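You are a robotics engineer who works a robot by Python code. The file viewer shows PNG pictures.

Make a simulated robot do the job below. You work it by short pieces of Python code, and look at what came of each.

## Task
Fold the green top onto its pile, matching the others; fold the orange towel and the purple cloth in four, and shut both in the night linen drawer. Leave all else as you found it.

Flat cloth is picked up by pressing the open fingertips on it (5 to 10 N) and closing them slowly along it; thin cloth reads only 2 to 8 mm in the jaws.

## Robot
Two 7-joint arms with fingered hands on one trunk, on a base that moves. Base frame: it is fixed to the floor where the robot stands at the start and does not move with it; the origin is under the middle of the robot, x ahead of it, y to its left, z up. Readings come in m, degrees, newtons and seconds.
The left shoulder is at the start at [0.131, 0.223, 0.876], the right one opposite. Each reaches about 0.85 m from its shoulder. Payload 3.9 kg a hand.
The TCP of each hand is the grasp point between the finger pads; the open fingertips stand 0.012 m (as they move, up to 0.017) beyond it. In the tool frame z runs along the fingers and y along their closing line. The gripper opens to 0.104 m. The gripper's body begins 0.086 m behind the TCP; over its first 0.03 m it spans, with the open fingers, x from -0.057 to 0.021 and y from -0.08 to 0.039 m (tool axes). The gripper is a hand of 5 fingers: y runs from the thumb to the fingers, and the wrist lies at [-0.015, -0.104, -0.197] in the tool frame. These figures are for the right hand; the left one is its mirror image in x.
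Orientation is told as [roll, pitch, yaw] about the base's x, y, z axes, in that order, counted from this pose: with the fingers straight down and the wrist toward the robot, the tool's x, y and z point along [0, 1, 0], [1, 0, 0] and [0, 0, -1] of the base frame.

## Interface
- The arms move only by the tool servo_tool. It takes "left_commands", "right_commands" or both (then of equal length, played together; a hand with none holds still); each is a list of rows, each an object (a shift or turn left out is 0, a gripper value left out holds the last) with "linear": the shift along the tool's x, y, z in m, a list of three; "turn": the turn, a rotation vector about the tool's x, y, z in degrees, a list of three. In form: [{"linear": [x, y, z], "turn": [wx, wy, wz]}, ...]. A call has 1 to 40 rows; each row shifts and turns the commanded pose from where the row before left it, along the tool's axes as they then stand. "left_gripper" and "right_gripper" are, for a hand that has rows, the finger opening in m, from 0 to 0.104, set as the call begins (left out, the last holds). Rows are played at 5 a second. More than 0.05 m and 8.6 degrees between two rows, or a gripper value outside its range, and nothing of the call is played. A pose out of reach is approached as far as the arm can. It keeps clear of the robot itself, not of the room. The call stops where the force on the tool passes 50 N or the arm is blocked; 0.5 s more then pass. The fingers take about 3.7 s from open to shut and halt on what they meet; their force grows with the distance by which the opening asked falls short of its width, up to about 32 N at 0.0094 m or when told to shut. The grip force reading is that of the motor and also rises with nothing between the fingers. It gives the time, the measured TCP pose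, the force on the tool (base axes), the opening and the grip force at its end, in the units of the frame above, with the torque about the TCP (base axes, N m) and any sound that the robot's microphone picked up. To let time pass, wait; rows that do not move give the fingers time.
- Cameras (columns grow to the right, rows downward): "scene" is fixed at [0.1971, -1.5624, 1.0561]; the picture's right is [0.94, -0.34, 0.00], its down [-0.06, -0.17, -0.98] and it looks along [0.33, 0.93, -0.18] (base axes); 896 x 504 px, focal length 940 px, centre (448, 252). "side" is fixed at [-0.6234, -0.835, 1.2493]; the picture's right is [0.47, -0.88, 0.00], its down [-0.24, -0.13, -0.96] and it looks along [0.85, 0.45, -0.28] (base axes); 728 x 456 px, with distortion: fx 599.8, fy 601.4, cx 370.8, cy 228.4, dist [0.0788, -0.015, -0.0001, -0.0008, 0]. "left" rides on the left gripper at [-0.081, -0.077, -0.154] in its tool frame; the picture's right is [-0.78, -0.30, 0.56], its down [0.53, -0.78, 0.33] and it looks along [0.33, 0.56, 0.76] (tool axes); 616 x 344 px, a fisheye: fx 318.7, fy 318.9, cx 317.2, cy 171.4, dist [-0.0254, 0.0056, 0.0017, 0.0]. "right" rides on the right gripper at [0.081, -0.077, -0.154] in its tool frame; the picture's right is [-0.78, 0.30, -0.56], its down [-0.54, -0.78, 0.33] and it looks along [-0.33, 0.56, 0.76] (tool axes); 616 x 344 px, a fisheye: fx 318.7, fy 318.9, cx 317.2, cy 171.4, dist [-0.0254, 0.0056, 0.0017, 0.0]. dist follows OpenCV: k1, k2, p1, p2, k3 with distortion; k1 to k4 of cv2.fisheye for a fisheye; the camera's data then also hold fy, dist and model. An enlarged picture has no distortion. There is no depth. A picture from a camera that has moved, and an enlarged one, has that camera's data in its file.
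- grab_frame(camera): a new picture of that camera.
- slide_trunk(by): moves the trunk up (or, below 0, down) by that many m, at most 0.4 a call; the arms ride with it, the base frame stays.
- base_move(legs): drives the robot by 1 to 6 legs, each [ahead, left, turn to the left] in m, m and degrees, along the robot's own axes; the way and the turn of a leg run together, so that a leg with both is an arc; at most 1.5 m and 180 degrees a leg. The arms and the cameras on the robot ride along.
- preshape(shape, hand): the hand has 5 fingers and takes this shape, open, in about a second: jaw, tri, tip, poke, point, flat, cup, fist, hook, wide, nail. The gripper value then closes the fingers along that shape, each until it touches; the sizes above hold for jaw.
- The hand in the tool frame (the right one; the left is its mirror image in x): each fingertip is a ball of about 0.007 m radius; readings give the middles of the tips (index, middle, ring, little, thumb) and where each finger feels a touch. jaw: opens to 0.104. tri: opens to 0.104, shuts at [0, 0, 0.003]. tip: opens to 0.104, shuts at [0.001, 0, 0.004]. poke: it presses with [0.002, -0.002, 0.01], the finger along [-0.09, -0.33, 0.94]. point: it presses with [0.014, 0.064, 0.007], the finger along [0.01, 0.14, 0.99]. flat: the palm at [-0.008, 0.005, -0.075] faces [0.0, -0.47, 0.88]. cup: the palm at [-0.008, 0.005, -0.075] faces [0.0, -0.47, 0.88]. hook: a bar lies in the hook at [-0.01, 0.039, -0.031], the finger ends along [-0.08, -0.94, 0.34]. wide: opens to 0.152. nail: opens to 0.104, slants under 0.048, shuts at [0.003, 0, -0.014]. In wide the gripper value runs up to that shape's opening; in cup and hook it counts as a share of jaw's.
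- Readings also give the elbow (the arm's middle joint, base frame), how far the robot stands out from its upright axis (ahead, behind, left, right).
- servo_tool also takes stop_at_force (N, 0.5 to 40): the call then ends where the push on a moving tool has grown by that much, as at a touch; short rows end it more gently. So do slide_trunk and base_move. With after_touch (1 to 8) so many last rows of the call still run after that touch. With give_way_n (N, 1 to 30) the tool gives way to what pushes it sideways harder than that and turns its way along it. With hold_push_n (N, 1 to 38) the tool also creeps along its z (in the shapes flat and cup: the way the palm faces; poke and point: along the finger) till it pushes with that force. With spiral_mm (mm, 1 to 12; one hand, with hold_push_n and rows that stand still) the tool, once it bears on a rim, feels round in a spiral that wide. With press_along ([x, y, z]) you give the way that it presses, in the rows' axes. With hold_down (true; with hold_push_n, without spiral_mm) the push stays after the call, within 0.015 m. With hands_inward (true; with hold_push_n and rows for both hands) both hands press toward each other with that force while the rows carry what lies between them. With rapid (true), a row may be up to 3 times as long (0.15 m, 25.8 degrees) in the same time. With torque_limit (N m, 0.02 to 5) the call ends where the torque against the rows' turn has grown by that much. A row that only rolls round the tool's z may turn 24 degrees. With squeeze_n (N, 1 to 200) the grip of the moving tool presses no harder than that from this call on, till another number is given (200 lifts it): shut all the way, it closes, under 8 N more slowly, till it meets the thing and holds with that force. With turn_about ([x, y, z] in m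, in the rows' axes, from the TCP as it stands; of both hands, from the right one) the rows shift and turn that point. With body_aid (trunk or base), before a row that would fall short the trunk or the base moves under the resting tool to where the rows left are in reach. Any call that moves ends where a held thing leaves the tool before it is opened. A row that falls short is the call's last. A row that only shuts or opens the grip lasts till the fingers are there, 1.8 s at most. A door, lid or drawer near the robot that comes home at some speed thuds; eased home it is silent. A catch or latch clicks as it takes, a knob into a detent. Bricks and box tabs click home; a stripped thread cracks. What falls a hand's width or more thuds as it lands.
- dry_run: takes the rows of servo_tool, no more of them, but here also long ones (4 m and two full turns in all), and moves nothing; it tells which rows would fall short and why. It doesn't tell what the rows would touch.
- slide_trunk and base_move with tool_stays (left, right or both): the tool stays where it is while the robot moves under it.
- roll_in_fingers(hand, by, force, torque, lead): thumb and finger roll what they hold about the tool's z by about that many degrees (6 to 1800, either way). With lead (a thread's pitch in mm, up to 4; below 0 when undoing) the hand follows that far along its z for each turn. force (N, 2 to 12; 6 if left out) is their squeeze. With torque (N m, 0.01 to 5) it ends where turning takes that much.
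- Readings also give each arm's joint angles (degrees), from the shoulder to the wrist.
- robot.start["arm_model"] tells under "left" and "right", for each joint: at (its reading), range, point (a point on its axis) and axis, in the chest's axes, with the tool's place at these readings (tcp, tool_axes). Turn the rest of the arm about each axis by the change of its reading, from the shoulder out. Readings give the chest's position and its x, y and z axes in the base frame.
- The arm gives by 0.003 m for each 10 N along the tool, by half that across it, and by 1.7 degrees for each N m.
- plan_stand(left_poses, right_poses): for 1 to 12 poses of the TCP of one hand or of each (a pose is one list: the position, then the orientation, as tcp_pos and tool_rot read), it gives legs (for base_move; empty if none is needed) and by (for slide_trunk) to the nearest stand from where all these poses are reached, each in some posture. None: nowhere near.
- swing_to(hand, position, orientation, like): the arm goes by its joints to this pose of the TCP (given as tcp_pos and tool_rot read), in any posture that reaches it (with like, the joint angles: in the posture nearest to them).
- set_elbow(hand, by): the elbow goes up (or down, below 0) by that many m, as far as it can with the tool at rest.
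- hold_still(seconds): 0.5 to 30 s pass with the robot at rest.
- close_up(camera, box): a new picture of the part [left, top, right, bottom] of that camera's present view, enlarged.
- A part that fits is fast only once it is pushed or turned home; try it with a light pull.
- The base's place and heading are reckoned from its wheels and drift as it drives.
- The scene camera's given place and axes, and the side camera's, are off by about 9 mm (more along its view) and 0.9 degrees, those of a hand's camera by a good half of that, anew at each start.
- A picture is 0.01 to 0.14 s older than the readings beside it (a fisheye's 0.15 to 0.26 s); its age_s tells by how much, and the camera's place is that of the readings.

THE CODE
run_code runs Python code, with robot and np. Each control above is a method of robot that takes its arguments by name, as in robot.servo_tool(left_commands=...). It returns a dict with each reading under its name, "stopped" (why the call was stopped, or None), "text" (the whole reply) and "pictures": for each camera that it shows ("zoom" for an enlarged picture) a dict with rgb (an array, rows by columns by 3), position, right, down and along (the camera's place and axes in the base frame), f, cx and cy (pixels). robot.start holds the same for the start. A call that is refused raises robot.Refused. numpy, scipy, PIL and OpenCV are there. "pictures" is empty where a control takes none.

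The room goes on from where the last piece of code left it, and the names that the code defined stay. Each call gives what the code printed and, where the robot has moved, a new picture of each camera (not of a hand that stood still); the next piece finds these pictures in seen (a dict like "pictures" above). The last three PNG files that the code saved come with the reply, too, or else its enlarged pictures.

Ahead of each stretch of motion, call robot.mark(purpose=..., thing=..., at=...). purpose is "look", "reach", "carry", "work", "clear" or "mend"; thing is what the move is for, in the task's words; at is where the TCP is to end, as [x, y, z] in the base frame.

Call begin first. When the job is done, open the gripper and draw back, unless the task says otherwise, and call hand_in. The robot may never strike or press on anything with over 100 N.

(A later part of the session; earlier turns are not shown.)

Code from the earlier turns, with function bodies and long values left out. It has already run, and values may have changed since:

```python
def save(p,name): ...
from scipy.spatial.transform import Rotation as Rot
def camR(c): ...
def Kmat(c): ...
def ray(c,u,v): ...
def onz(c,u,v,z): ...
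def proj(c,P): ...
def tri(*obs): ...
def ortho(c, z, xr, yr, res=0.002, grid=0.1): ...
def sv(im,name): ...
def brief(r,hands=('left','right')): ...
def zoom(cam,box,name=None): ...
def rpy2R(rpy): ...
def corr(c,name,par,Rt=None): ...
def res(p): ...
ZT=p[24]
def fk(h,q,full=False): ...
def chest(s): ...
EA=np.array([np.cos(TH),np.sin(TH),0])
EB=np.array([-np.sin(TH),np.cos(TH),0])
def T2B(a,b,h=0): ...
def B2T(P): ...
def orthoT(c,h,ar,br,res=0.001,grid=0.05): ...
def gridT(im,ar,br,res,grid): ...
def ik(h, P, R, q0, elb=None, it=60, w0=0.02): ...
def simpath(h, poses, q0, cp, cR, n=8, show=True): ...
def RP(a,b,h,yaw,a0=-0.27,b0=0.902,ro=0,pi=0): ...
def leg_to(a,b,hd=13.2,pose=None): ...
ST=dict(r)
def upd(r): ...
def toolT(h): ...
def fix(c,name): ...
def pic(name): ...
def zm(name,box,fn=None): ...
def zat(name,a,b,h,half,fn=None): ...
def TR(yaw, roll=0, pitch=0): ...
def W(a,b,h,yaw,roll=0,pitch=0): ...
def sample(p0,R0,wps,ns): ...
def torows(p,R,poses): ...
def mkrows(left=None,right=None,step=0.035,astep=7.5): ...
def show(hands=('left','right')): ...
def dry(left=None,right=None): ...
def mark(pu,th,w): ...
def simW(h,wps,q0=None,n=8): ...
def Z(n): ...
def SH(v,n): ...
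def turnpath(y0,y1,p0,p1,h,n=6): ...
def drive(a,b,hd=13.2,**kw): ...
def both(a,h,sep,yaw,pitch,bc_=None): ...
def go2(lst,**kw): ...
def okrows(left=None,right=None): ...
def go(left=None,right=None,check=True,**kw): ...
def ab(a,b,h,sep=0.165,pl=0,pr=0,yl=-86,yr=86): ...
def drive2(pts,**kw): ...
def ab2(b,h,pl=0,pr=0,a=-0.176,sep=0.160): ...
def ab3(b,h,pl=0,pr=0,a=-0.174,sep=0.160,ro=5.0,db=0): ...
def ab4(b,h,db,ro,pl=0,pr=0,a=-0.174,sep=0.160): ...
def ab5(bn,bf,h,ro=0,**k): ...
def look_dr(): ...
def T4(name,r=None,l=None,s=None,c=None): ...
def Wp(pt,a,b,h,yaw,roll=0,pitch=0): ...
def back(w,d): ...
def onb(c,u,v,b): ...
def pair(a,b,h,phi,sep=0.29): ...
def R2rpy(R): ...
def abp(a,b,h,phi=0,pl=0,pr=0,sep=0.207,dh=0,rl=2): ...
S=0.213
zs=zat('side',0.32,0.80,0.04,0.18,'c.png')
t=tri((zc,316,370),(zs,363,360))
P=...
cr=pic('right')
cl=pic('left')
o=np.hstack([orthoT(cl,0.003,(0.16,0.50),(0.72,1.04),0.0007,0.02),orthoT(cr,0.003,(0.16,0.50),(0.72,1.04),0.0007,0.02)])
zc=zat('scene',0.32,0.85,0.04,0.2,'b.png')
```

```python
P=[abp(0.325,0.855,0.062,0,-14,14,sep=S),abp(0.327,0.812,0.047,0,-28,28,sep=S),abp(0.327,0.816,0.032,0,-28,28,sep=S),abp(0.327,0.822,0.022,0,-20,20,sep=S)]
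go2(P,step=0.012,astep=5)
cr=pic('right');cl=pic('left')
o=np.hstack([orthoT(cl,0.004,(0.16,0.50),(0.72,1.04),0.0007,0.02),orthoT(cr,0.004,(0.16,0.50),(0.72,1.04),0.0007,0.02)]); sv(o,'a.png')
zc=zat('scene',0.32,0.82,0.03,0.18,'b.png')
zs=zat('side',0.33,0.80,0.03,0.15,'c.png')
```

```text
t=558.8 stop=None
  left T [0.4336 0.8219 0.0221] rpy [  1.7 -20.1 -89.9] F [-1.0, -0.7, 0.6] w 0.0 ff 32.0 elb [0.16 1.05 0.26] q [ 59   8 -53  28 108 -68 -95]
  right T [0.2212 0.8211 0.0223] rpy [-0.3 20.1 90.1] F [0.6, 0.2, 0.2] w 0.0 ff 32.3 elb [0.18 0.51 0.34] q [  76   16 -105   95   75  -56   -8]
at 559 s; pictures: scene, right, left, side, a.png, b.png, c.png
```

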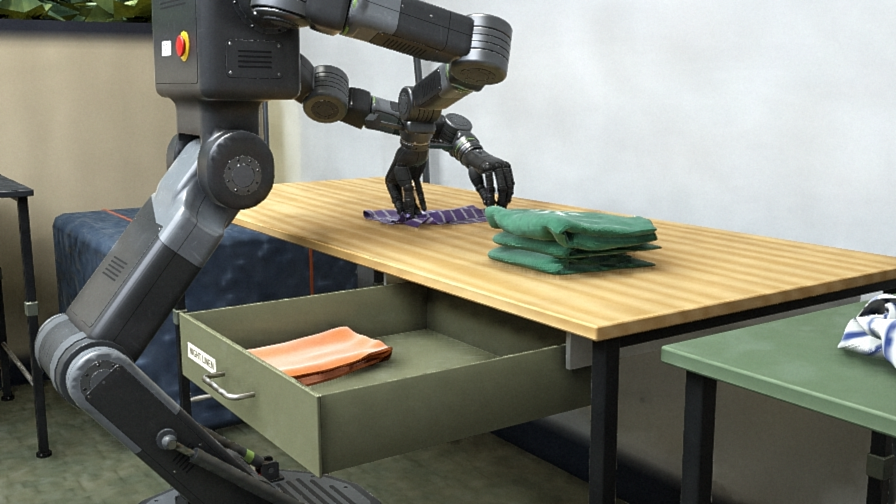

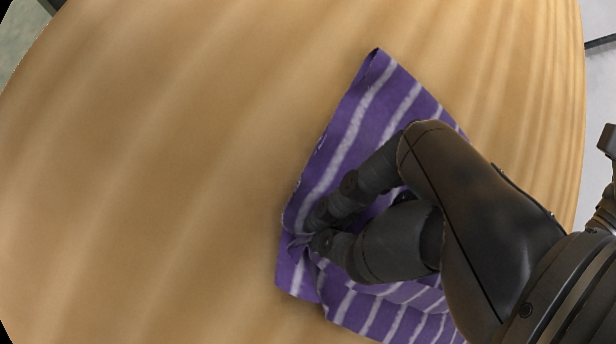

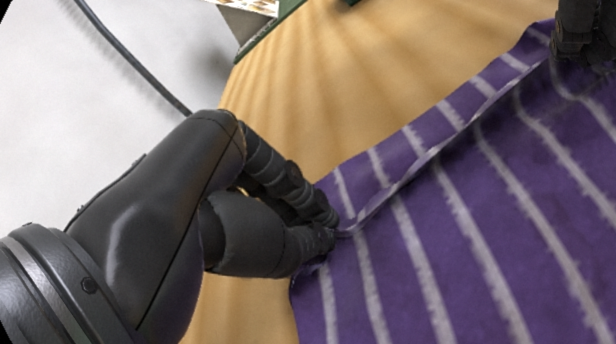

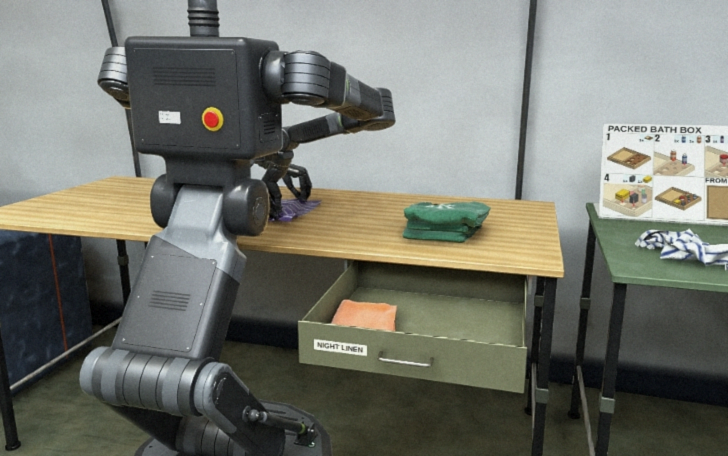

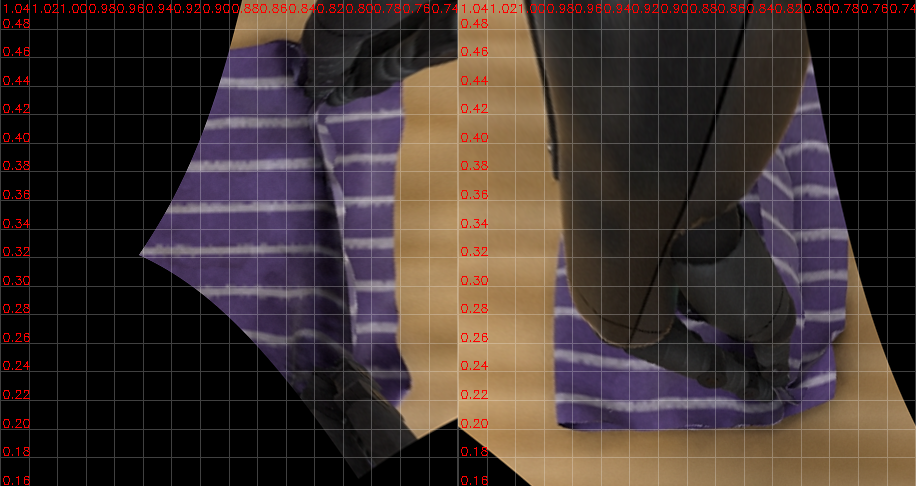

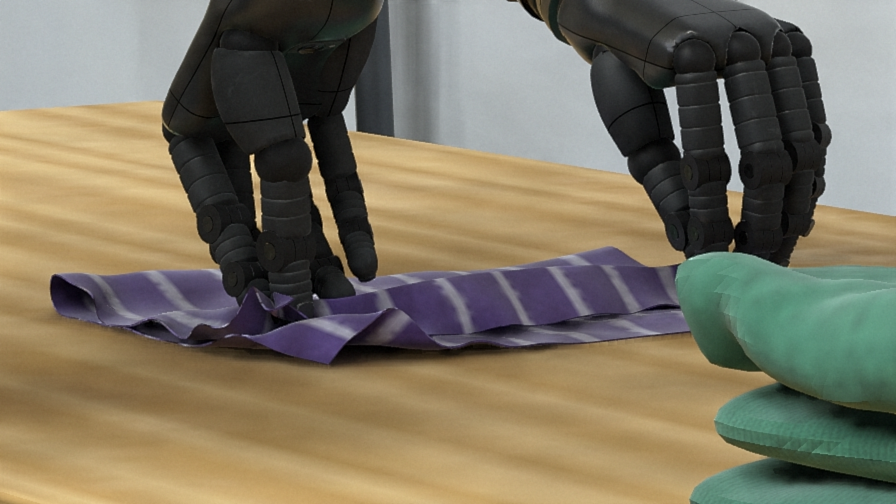

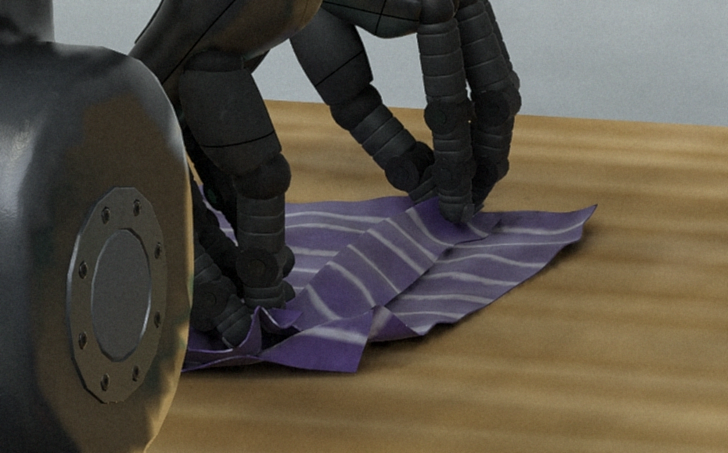

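```python
L,R_=abp(0.327,0.799,0.0195,0,-5,5,sep=S)
mark('clear','purple cloth',R_)
go(left=[L],right=[R_],lg=0.045,rg=0.045,step=0.0028,astep=2)
upd(robot.servo_tool(left_commands=Z(2),right_commands=Z(2)))
P=[abp(0.327,0.795,0.06,0,-4,4,sep=S),abp(0.32,0.80,0.11,0,-3,0,sep=S)]
go2(P,step=0.02)
cr=pic('right');cl=pic('left')
o=np.hstack([orthoT(cl,0.004,(0.16,0.50),(0.72,1.04),0.0007,0.02),orthoT(cr,0.004,(0.16,0.50),(0.72,1.04),0.0007,0.02)]); sv(o,'a.png')
zc=zat('scene',0.32,0.85,0.02,0.18,'b.png')
zs=zat('side',0.33,0.80,0.03,0.15,'c.png')
```

```text
t=561.9 stop=None
  left T [0.4335 0.7994 0.019 ] rpy [  1.9  -4.9 -90. ] F [-0.1, -0.3, -0.1] w 0.0456 ff 0.0 elb [0.17 1.04 0.28] q [ 64   6 -67  34 100 -62 -79]
  right T [0.2196 0.7993 0.019 ] rpy [ 0.3  4.9 89.8] F [0.0, 0.2, -0.2] w 0.0457 ff 0.1 elb [0.15 0.44 0.32] q [  71   29 -101  101   78  -43  -19]
t=564.1 stop=None
  left T [0.4262 0.7998 0.1104] rpy [  2.4  -2.9 -90.2] F [0.1, -0.4, -0.3] w 0.0456 ff 0.0 elb [0.18 1.08 0.32] q [ 70  14 -69  54  97 -65 -62]
  right T [0.2139 0.8002 0.11  ] rpy [ 0.  0. 90.] F [0.1, 0.0, -0.2] w 0.0457 ff 0.0 elb [0.15 0.41 0.36] q [ 78  34 -96 111  85 -46 -17]
at 564 s; pictures: scene, right, left, side, a.png, b.png, c.png
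```

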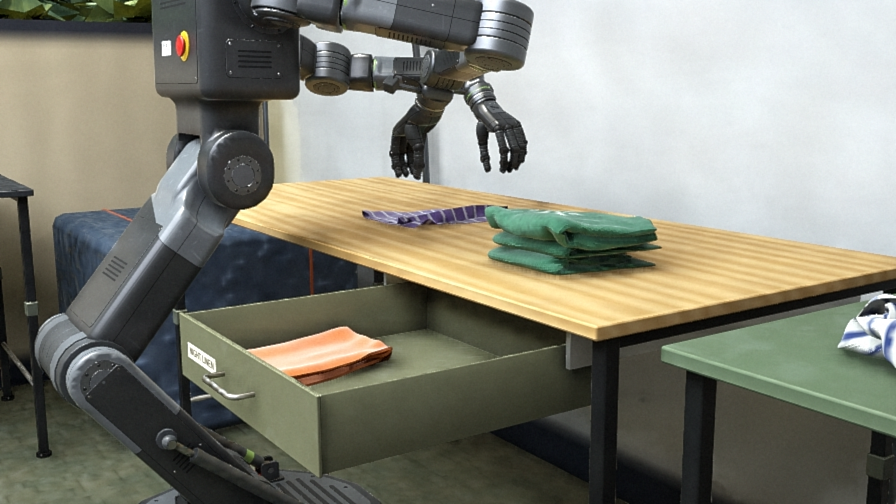

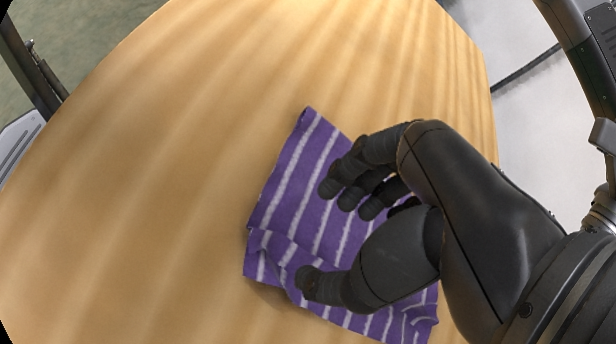

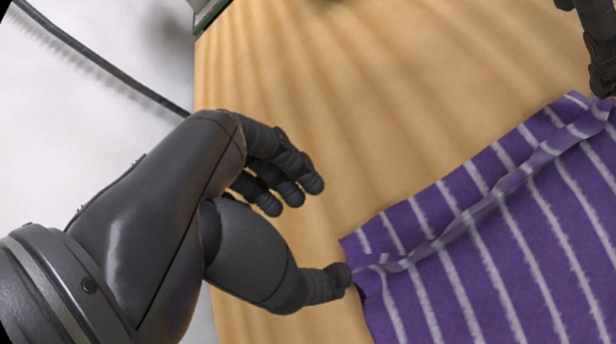

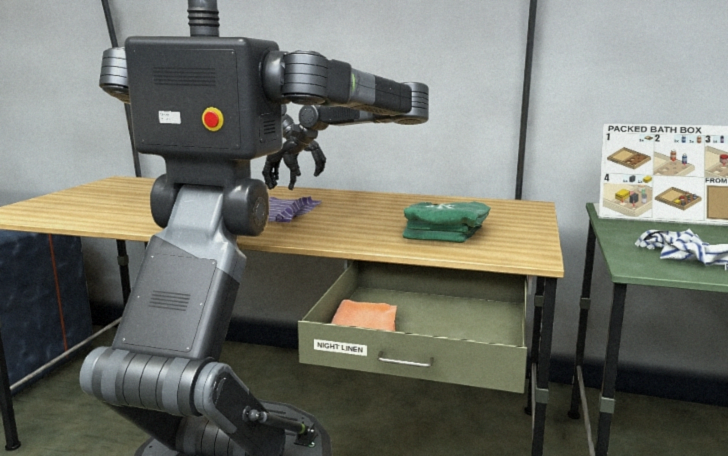

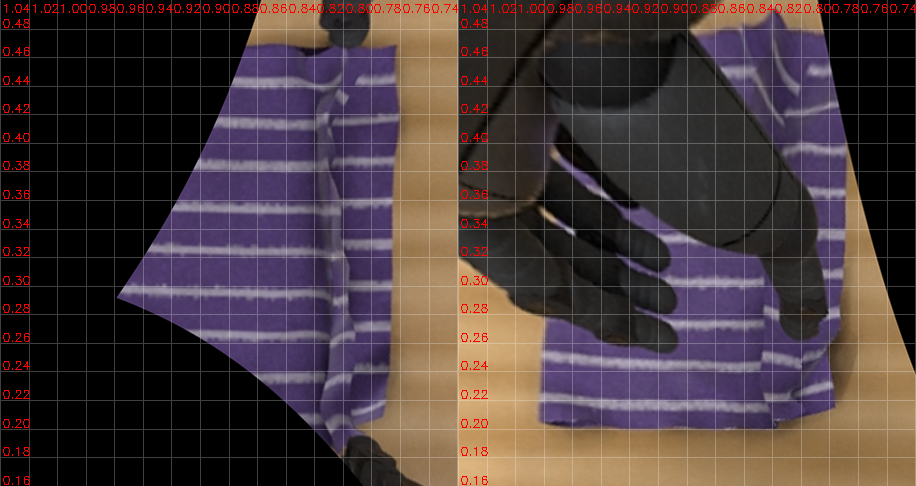

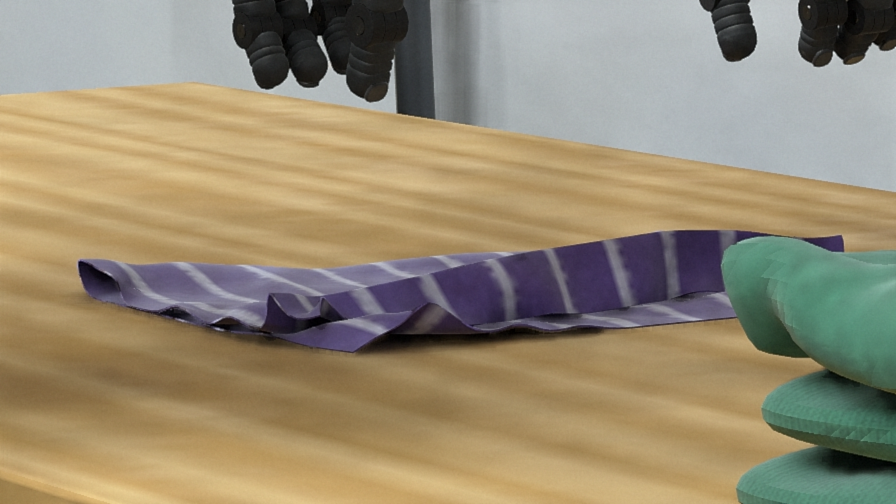

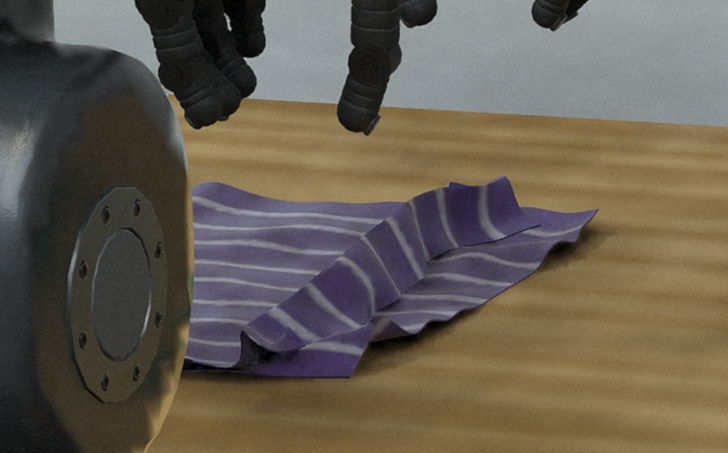

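```python
L=W(0.418,0.864,0.026,-90,1,-1.5); R_=W(0.230,0.866,0.026,90,0,1.0)
mark('work','purple cloth',R_)
go(left=[W(0.42,0.855,0.06,-90,1,-2),L],right=[W(0.226,0.857,0.06,90,0,1),R_],lg=0.012,rg=0.012,step=0.014,quiet=True)
upd(robot.servo_tool(left_commands=Z(8),right_commands=Z(8),hold_push_n=3.5)); show()
def hz(h,v): return toolT(h)[1].T@np.array(v)
upd(robot.servo_tool(left_commands=SH(hz('left',-0.046*EB),17)+Z(1),right_commands=SH(hz('right',-0.046*EB),17)+Z(1),left_gripper=0.104,right_gripper=0.104,hold_push_n=3.5)); show()
P=[abp(0.324,0.818,0.05,0,-2,1,sep=0.188),abp(0.32,0.825,0.10,0,-3,0,sep=0.195)]
go2(P,step=0.025)
cr=pic('right');cl=pic('left')
o=np.hstack([orthoT(cl,0.004,(0.16,0.50),(0.72,1.04),0.0007,0.02),orthoT(cr,0.004,(0.16,0.50),(0.72,1.04),0.0007,0.02)]); sv(o,'a.png')
zc=zat('scene',0.32,0.85,0.02,0.18,'b.png')
zs=zat('side',0.33,0.80,0.03,0.15,'c.png')
```

```text
t=569.2 stop=None
  left T [0.4182 0.8632 0.016 ] rpy [  0.8  -1.5 -90. ] F [0.4, -0.2, 2.6] w 0.0122 ff 0.0 elb [0.16 1.09 0.27] q [ 62  16 -68  46  98 -64 -75]
  right T [0.2305 0.8662 0.0157] rpy [-0.2  0.9 90.1] F [0.6, 0.2, 3.4] w 0.0127 ff 0.1 elb [0.16 0.49 0.3 ] q [  69   20 -100   93   79  -40  -19]
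t=573.3 stop=None
  left T [0.4184 0.8171 0.0142] rpy [  0.8  -1.4 -90. ] F [-0.3, 0.4, 2.8] w 0.0901 ff 0.0 elb [0.16 1.06 0.27] q [ 63  10 -68  42  96 -63 -73]
  right T [0.2301 0.8205 0.016 ] rpy [-0.3  0.4 90.2] F [-0.8, 0.0, 3.6] w 0.0973 ff 0.1 elb [0.15 0.44 0.31] q [ 69  27 -99  97  81 -39 -24]
t=575.1 stop=None
  left T [0.4172 0.8258 0.099 ] rpy [  2.1  -3.  -89.9] F [-0.2, -0.4, -0.3] w 0.0961 ff 0.1 elb [0.17 1.1  0.3 ] q [ 66  17 -66  58  94 -67 -62]
  right T [0.2233 0.8249 0.0974] rpy [ 0.   0.7 89.6] F [0.2, 0.0, -0.5] w 0.0973 ff 0.1 elb [0.16 0.43 0.35] q [ 77  29 -96 106  83 -46 -15]
at 576 s; pictures: scene, right, left, side, a.png, b.png, c.png
```

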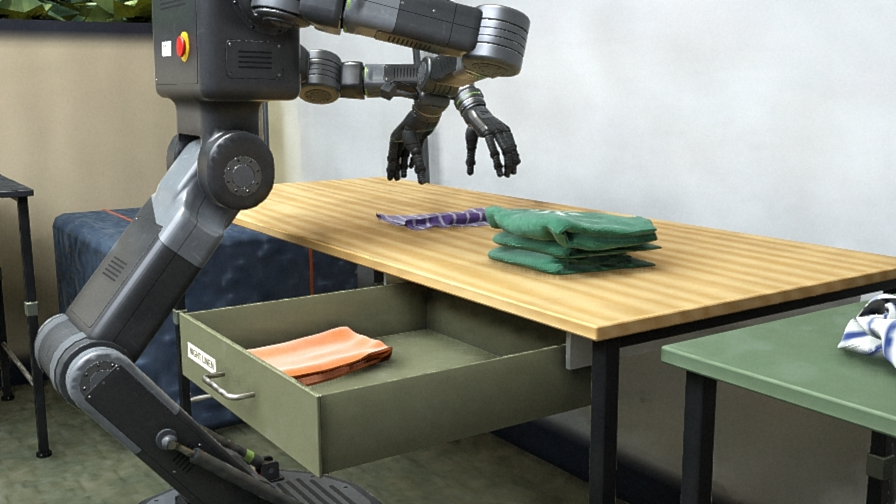

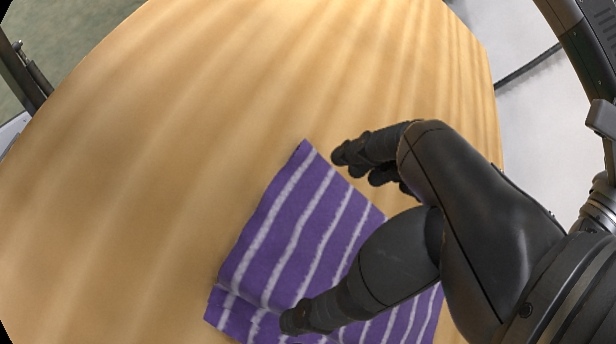

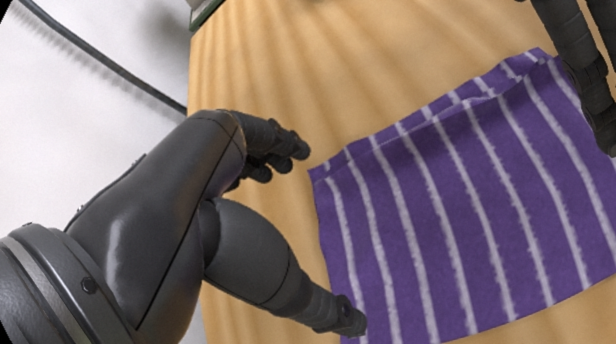

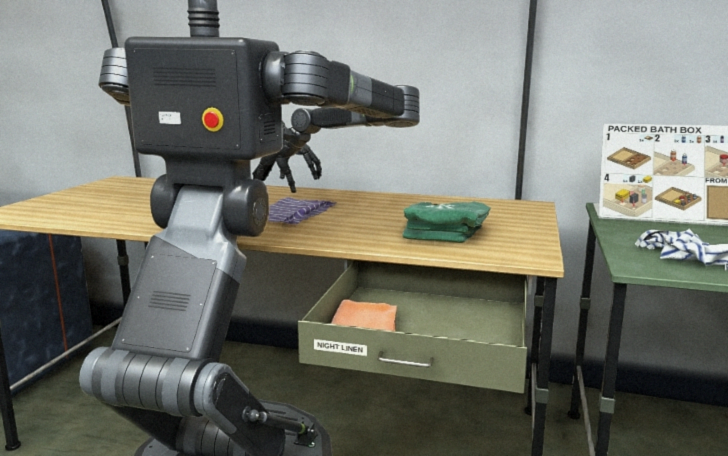

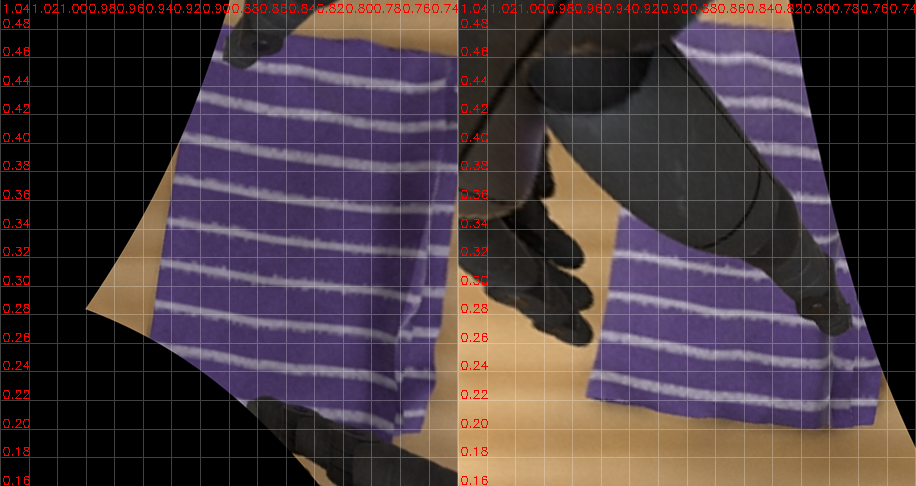

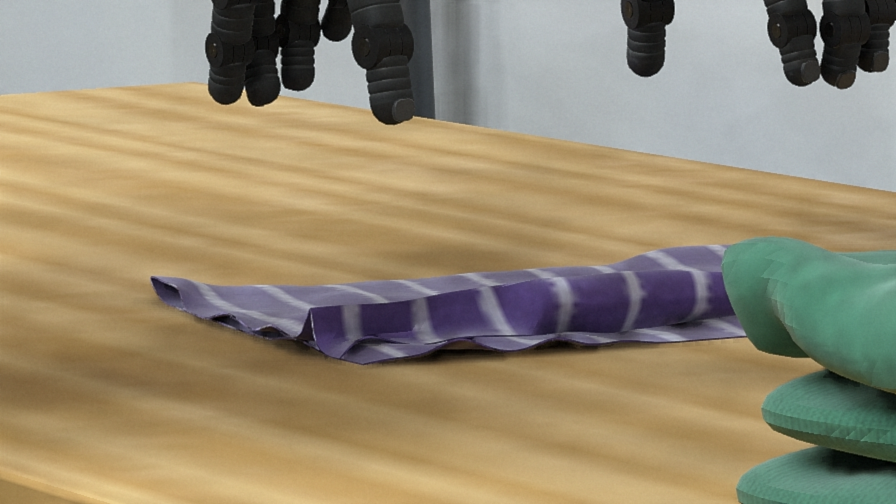

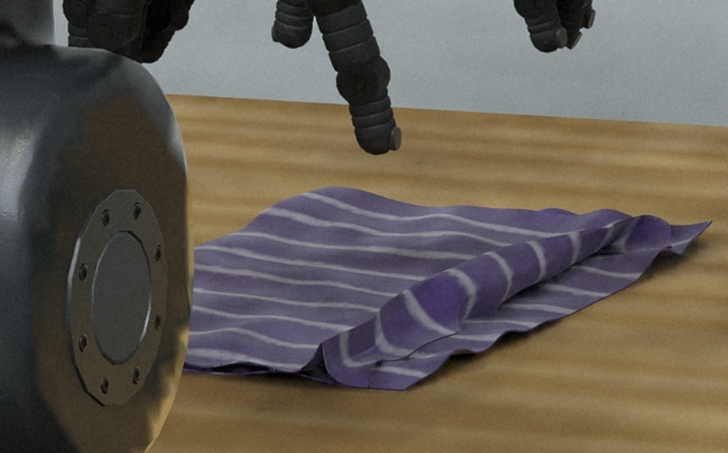

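```python
z1=zm('right',[190,250,300,344]); z2=zm('left',[295,110,405,220]); z3=zm('left',[430,20,570,160])
sv(np.hstack([z1['rgb'],z2['rgb']]).astype(np.uint8),'a.png'); sv(z3['rgb'].astype(np.uint8),'b.png')
zl=zm('left',[290,20,616,344])
sv(np.hstack([orthoT(zl,0.004,(0.16,0.50),(0.68,0.98),0.0006,0.02),orthoT(zm('right',[190,120,450,344]),0.004,(0.16,0.50),(0.68,0.98),0.0006,0.02)]),'c.png')
```

```text
at 579 s; pictures: a.png, b.png, c.png
```

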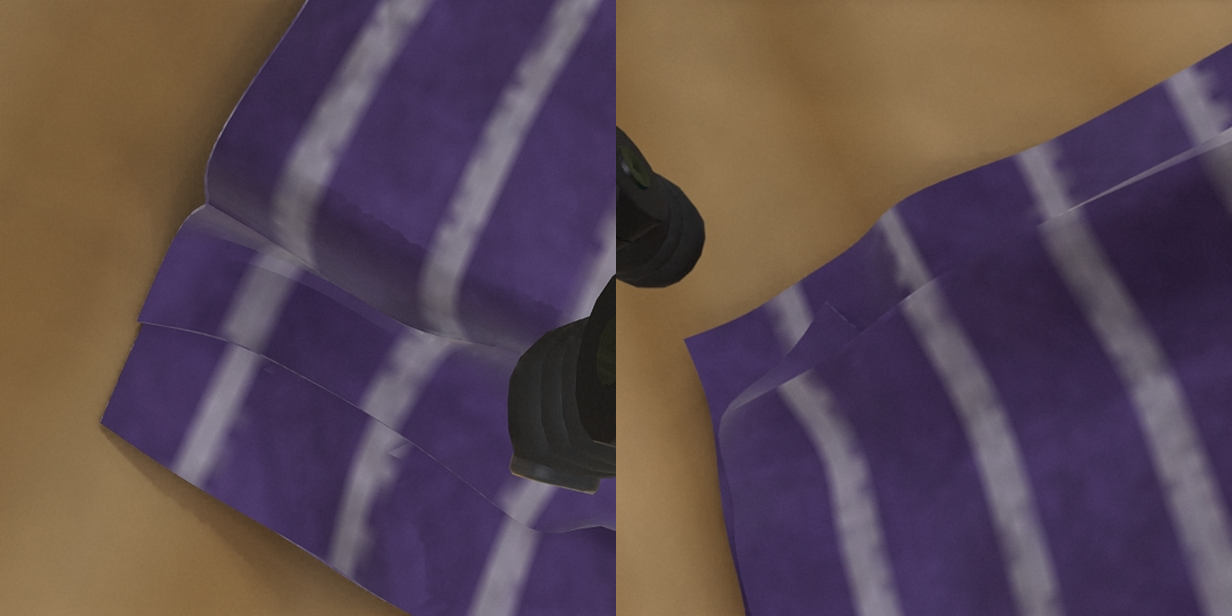

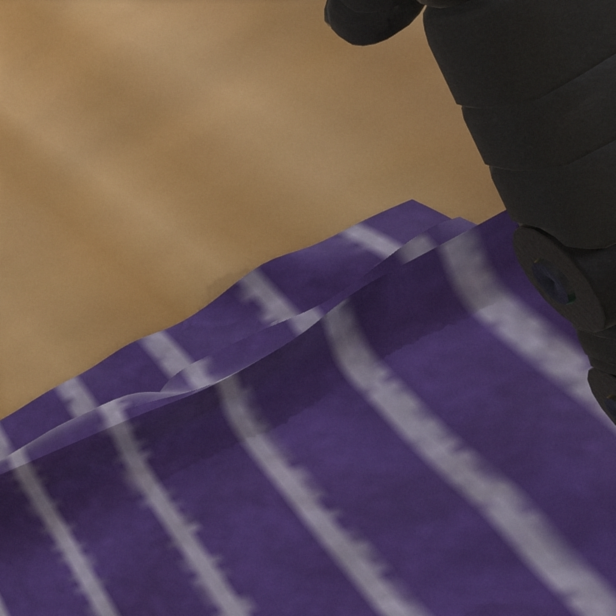

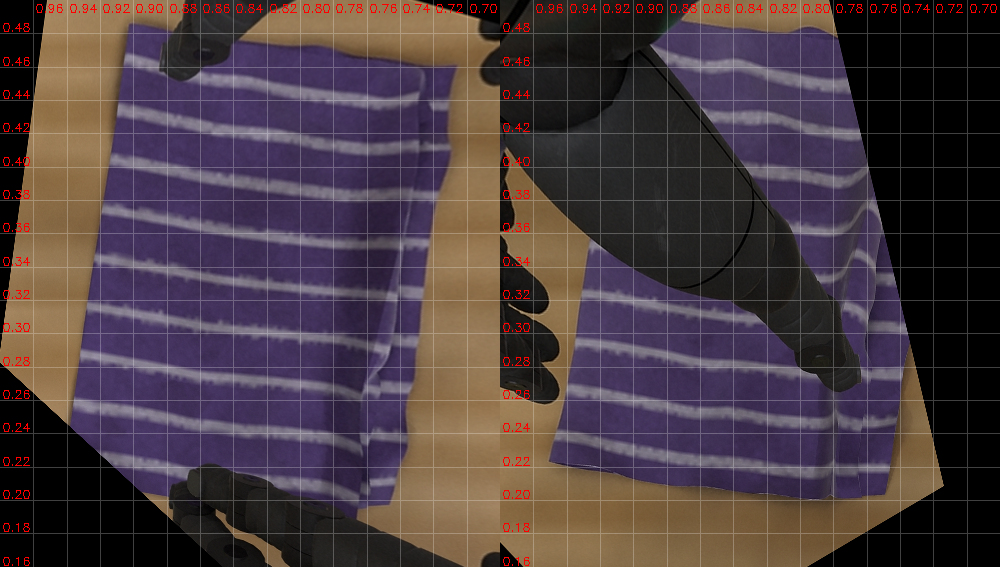

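```python
def mid(a,b,h,sep=0.124,toe=22,ro=9,pi=-1.0,psi=0,tilt=0):
    # pair of hands on a line across; psi turns the pair about z, tilt about the line (tilt>0: fingers point back to the robot)
    Rz=Rot.from_euler('z',psi,degrees=True).as_matrix(); line=Rz@EB
    Rt=Rot.from_rotvec(np.radians(tilt)*line).as_matrix(); c=T2B(a,b,h)
    return (c+line*sep/2,Rt@Rz@TR(-toe,-ro,pi)),(c-line*sep/2,Rt@Rz@TR(toe,ro,pi))
for toe,ro in((16,9),(20,9),(24,9),(28,9)):
    m1=mid(0.338,0.841,0.07,toe=toe,ro=ro,psi=-7); m2=mid(0.338,0.841,0.017,toe=toe,ro=ro,psi=-7)
    lw=[W(0.40,0.93,0.10,-60,-4,-2),m1[0],m2[0]]; rw=[W(0.27,0.755,0.10,55,4,-1),m1[1],m2[1]]
    cL=m2[0][0]+m2[0][1]@np.array([-0.081,-0.077,-0.154]); cR=m2[1][0]+m2[1][1]@np.array([0.081,-0.077,-0.154])
    print(toe,ro,np.linalg.norm(cL-cR).round(3),okrows(lw,rw))
print(B2T(m2[1][0]+m2[1][1][:,2]*0.1)-B2T(m2[1][0]), (mid(0.3,0.8,0.1,tilt=30)[1][1][:,2])@EA)
```

```text
16 9 0.061 True
20 9 0.074 True
24 9 0.087 True
28 9 0.1 True
[-0.004   0.0152 -0.0988] -0.5306781049289294
at 582 s; pictures: scene, side
```

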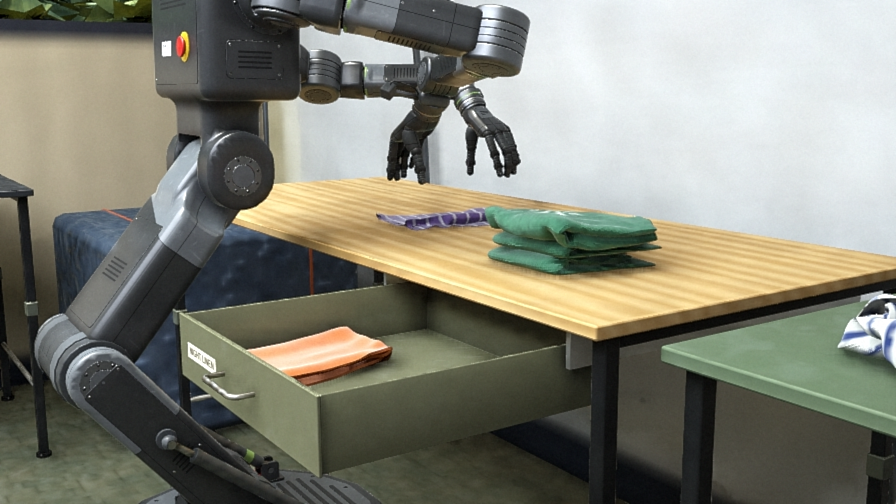

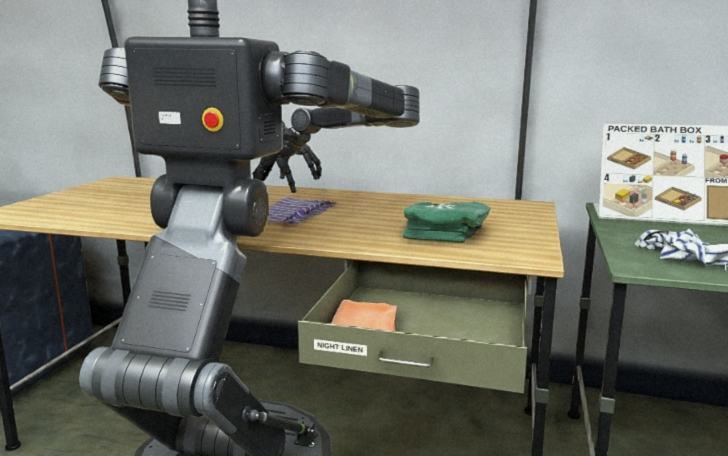

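```python
m1=mid(0.338,0.841,0.06,toe=21,psi=-7)
lw=[W(0.405,0.93,0.10,-62,-4,-2),W(0.36,0.925,0.08,-36,-8,-1),m1[0]]; rw=[W(0.255,0.755,0.10,58,4,-1),W(0.31,0.758,0.08,24,8,-1),m1[1]]
mark('reach','purple cloth',mid(0.338,0.841,0.017)[1])
go(left=lw,right=rw,lg=0.047,rg=0.047,step=0.03)
cl=pic('left');cr=pic('right')
o=np.hstack([orthoT(cl,0.004,(0.16,0.52),(0.68,0.98),0.0006,0.02),orthoT(cr,0.004,(0.16,0.52),(0.68,0.98),0.0006,0.02)]); sv(o,'a.png')
for h in('left','right'):
    p,R=toolT(h); print(h,[np.round(B2T(p+R@np.array(t)),4).tolist() for t in ST[h+'_fingertips']])
```

```text
t=585.0 stop=None
  left T [0.3452 0.9026 0.0604] rpy [ -8.9  -1.1 -27.9] F [0.1, -0.3, -0.4] w 0.0469 ff 0.1 elb [0.08 1.23 0.27] q [ 52  42 -69 101  49 -51  34]
  right T [0.3297 0.7802 0.0597] rpy [ 9.3 -0.7 14.1] F [0.3, 0.1, -0.6] w 0.0469 ff 0.0 elb [0.12 0.43 0.28] q [ 60  30 -84 103  31 -61  70]
left [[0.3688, 0.8838, 0.0581], [0.3772, 0.8971, 0.0557], [0.3849, 0.9114, 0.0566], [0.3948, 0.9255, 0.0663], [0.3179, 0.9161, 0.0574]]
right [[0.3561, 0.7945, 0.0569], [0.3615, 0.7784, 0.0544], [0.3665, 0.7622, 0.0557], [0.3725, 0.7452, 0.065], [0.2996, 0.7726, 0.0561]]
at 585 s; pictures: scene, right, left, side, a.png
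```

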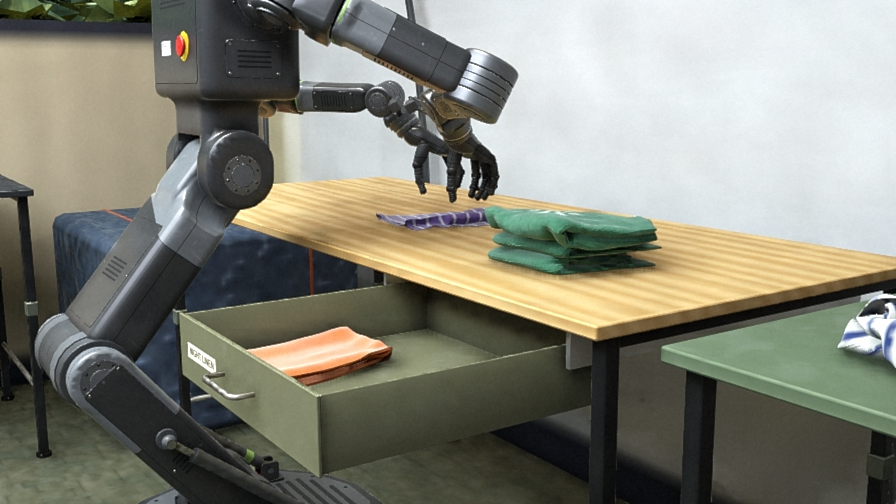

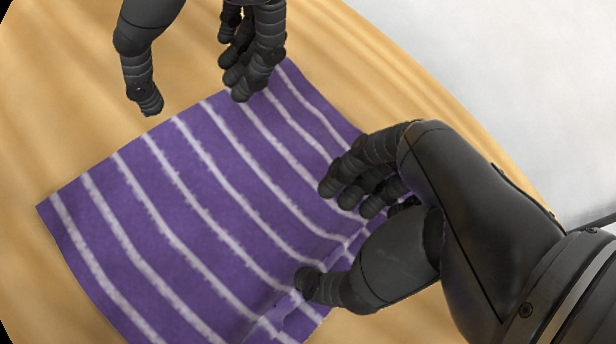

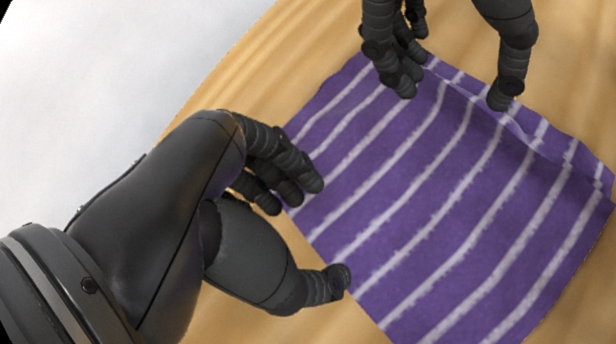

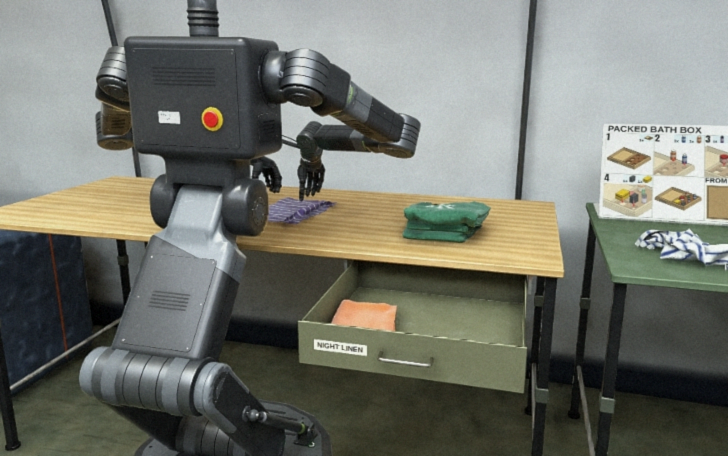

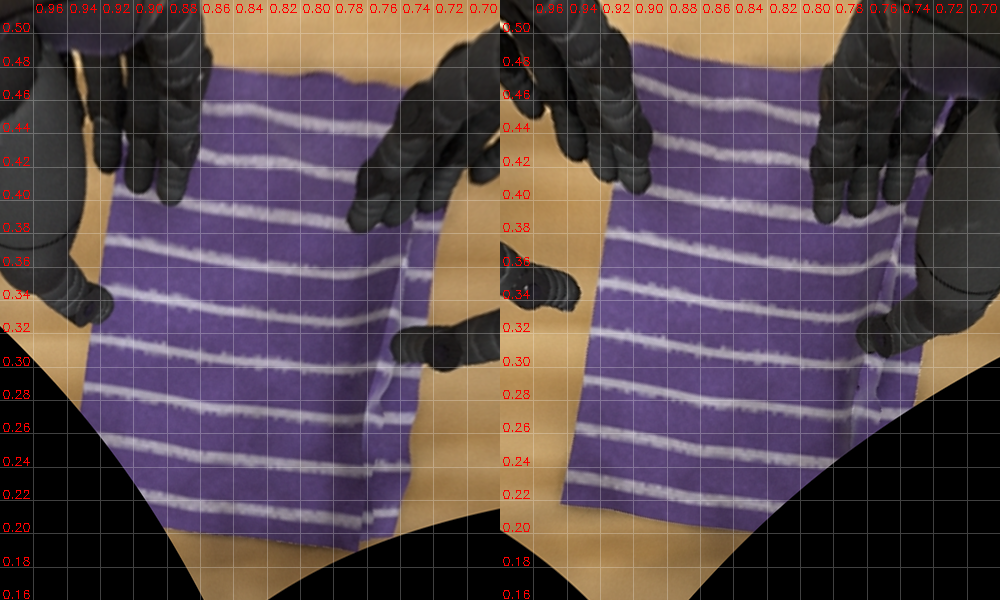

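```python
m2=mid(0.3385,0.839,0.025,sep=0.122,toe=21.5,psi=-6.5)
go2([m2],step=0.015,quiet=True)
upd(robot.servo_tool(left_commands=Z(7),right_commands=Z(7),hold_push_n=8)); show()
z0l=zm('left',[260,160,400,300]);z0r=zm('right',[240,160,380,300])
upd(robot.servo_tool(left_commands=SH([0,0,0.002],9)+Z(3),right_commands=SH([0,0,0.002],9)+Z(3),left_gripper=0,right_gripper=0,hold_push_n=8)); show()
z1=zm('left',[260,160,400,300]);z2=zm('right',[240,160,380,300])
sv(np.hstack([z0l['rgb'],z0r['rgb']]).astype(np.uint8),'a.png')
sv(np.hstack([z1['rgb'],z2['rgb']]).astype(np.uint8),'b.png')
zc=zat('scene',0.32,0.85,0.02,0.18,'c.png')
```

```text
t=588.0 stop=None
  left T [0.3455 0.8975 0.0166] rpy [ -8.9  -1.3 -28.1] F [-0.2, 1.4, 8.0] w 0.0475 ff 0.2 elb [0.08 1.22 0.25] q [ 48  39 -70  96  46 -46  32]
  right T [0.3323 0.7803 0.0165] rpy [ 8.8 -1.4 15.2] F [0.4, -1.8, 7.5] w 0.0473 ff 0.1 elb [0.12 0.44 0.26] q [ 57  29 -86  98  27 -55  69]
t=592.8 stop=None
  left T [0.3454 0.8951 0.0165] rpy [ -9.1  -1.7 -28.2] F [1.1, -2.0, 8.3] w 0.0 ff 31.7 elb [0.07 1.21 0.25] q [ 48  39 -70  95  46 -46  32]
  right T [0.3317 0.7831 0.0167] rpy [ 9.2 -1.5 15.4] F [-1.2, 2.0, 9.2] w 0.0 ff 32.1 elb [0.12 0.44 0.26] q [ 57  29 -86  97  27 -55  69]
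at 593 s; pictures: scene, right, left, side, a.png, b.png, c.png
```

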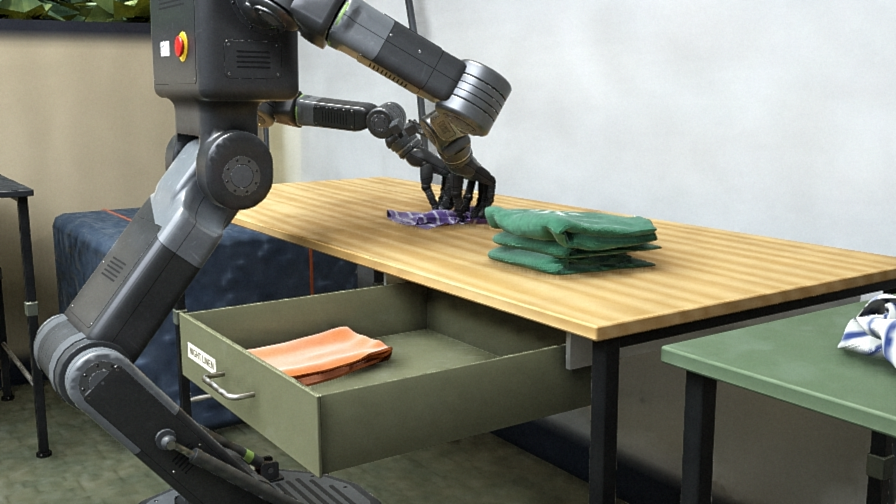

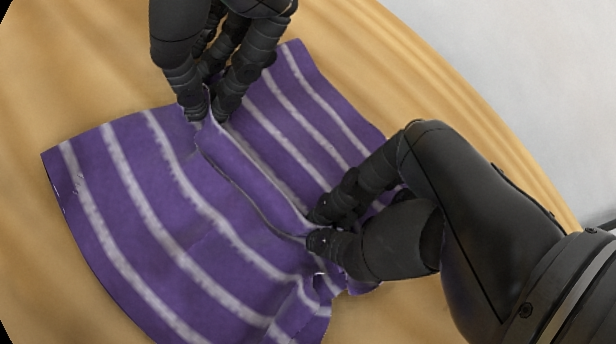

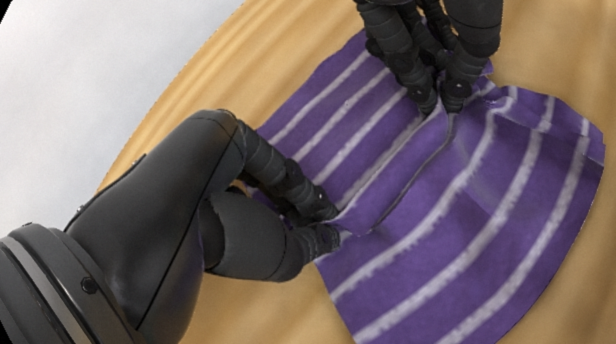

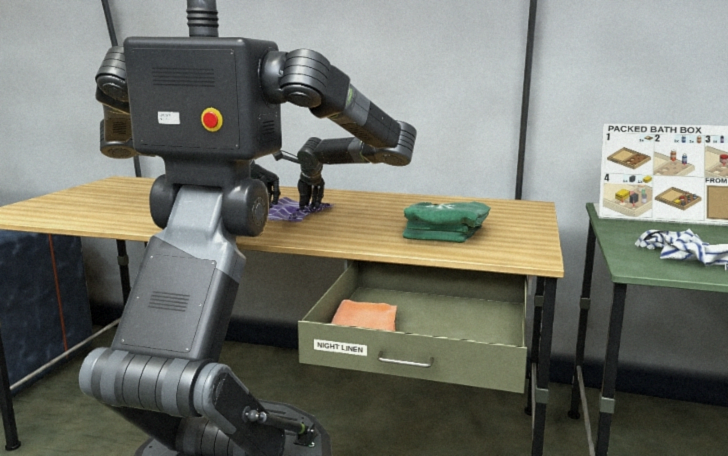

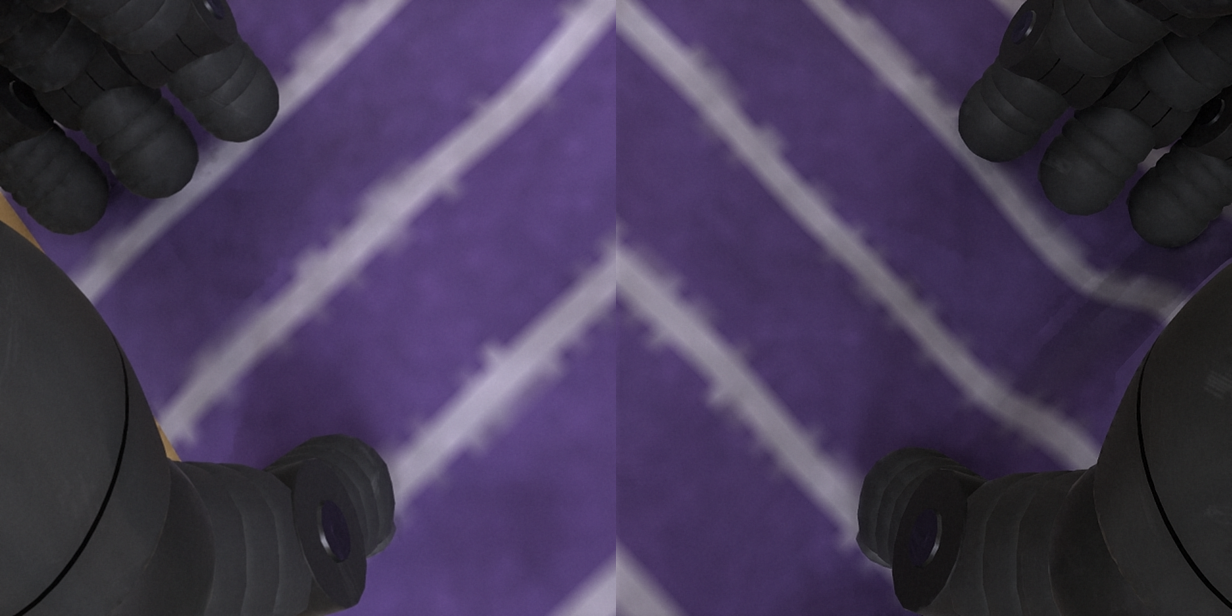

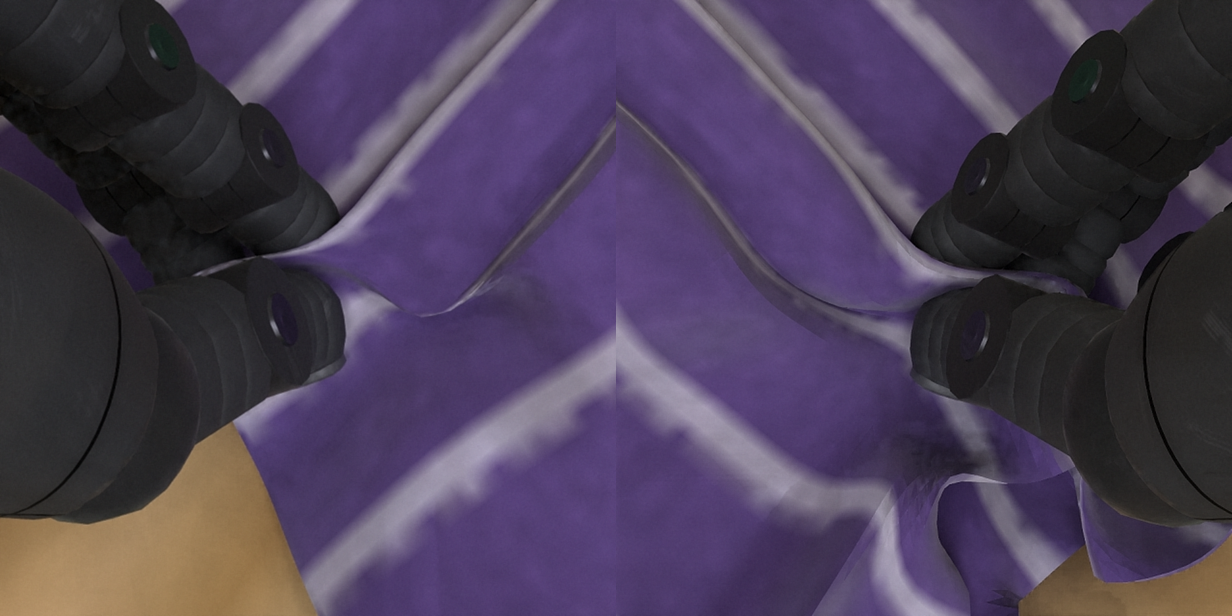

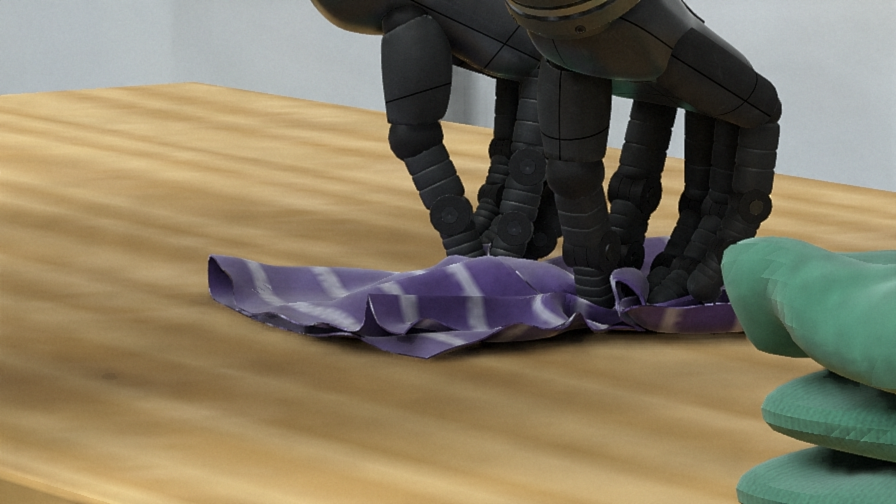

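```python
mark('work','purple cloth',mid(0.33,0.84,0.18)[1])
go2([mid(0.3385,0.839,0.06,sep=0.118,toe=22.5,psi=-6)],step=0.01)
zc=zat('scene',0.33,0.84,0.04,0.18,'a.png')
```

```text
t=594.3 stop=None
  left T [0.3441 0.8971 0.0541] rpy [ -9.4  -0.3 -28.3] F [0.7, -5.0, -0.9] w 0.0 ff 31.8 elb [0.08 1.22 0.26] q [ 51  41 -68 100  49 -52  33]
  right T [0.3316 0.7802 0.0547] rpy [ 9.  -0.7 16. ] F [-0.1, 4.8, -0.4] w 0.0 ff 31.9 elb [0.12 0.43 0.28] q [ 60  30 -84 102  32 -59  67]
at 594 s; pictures: scene, right, left, side, a.png
```

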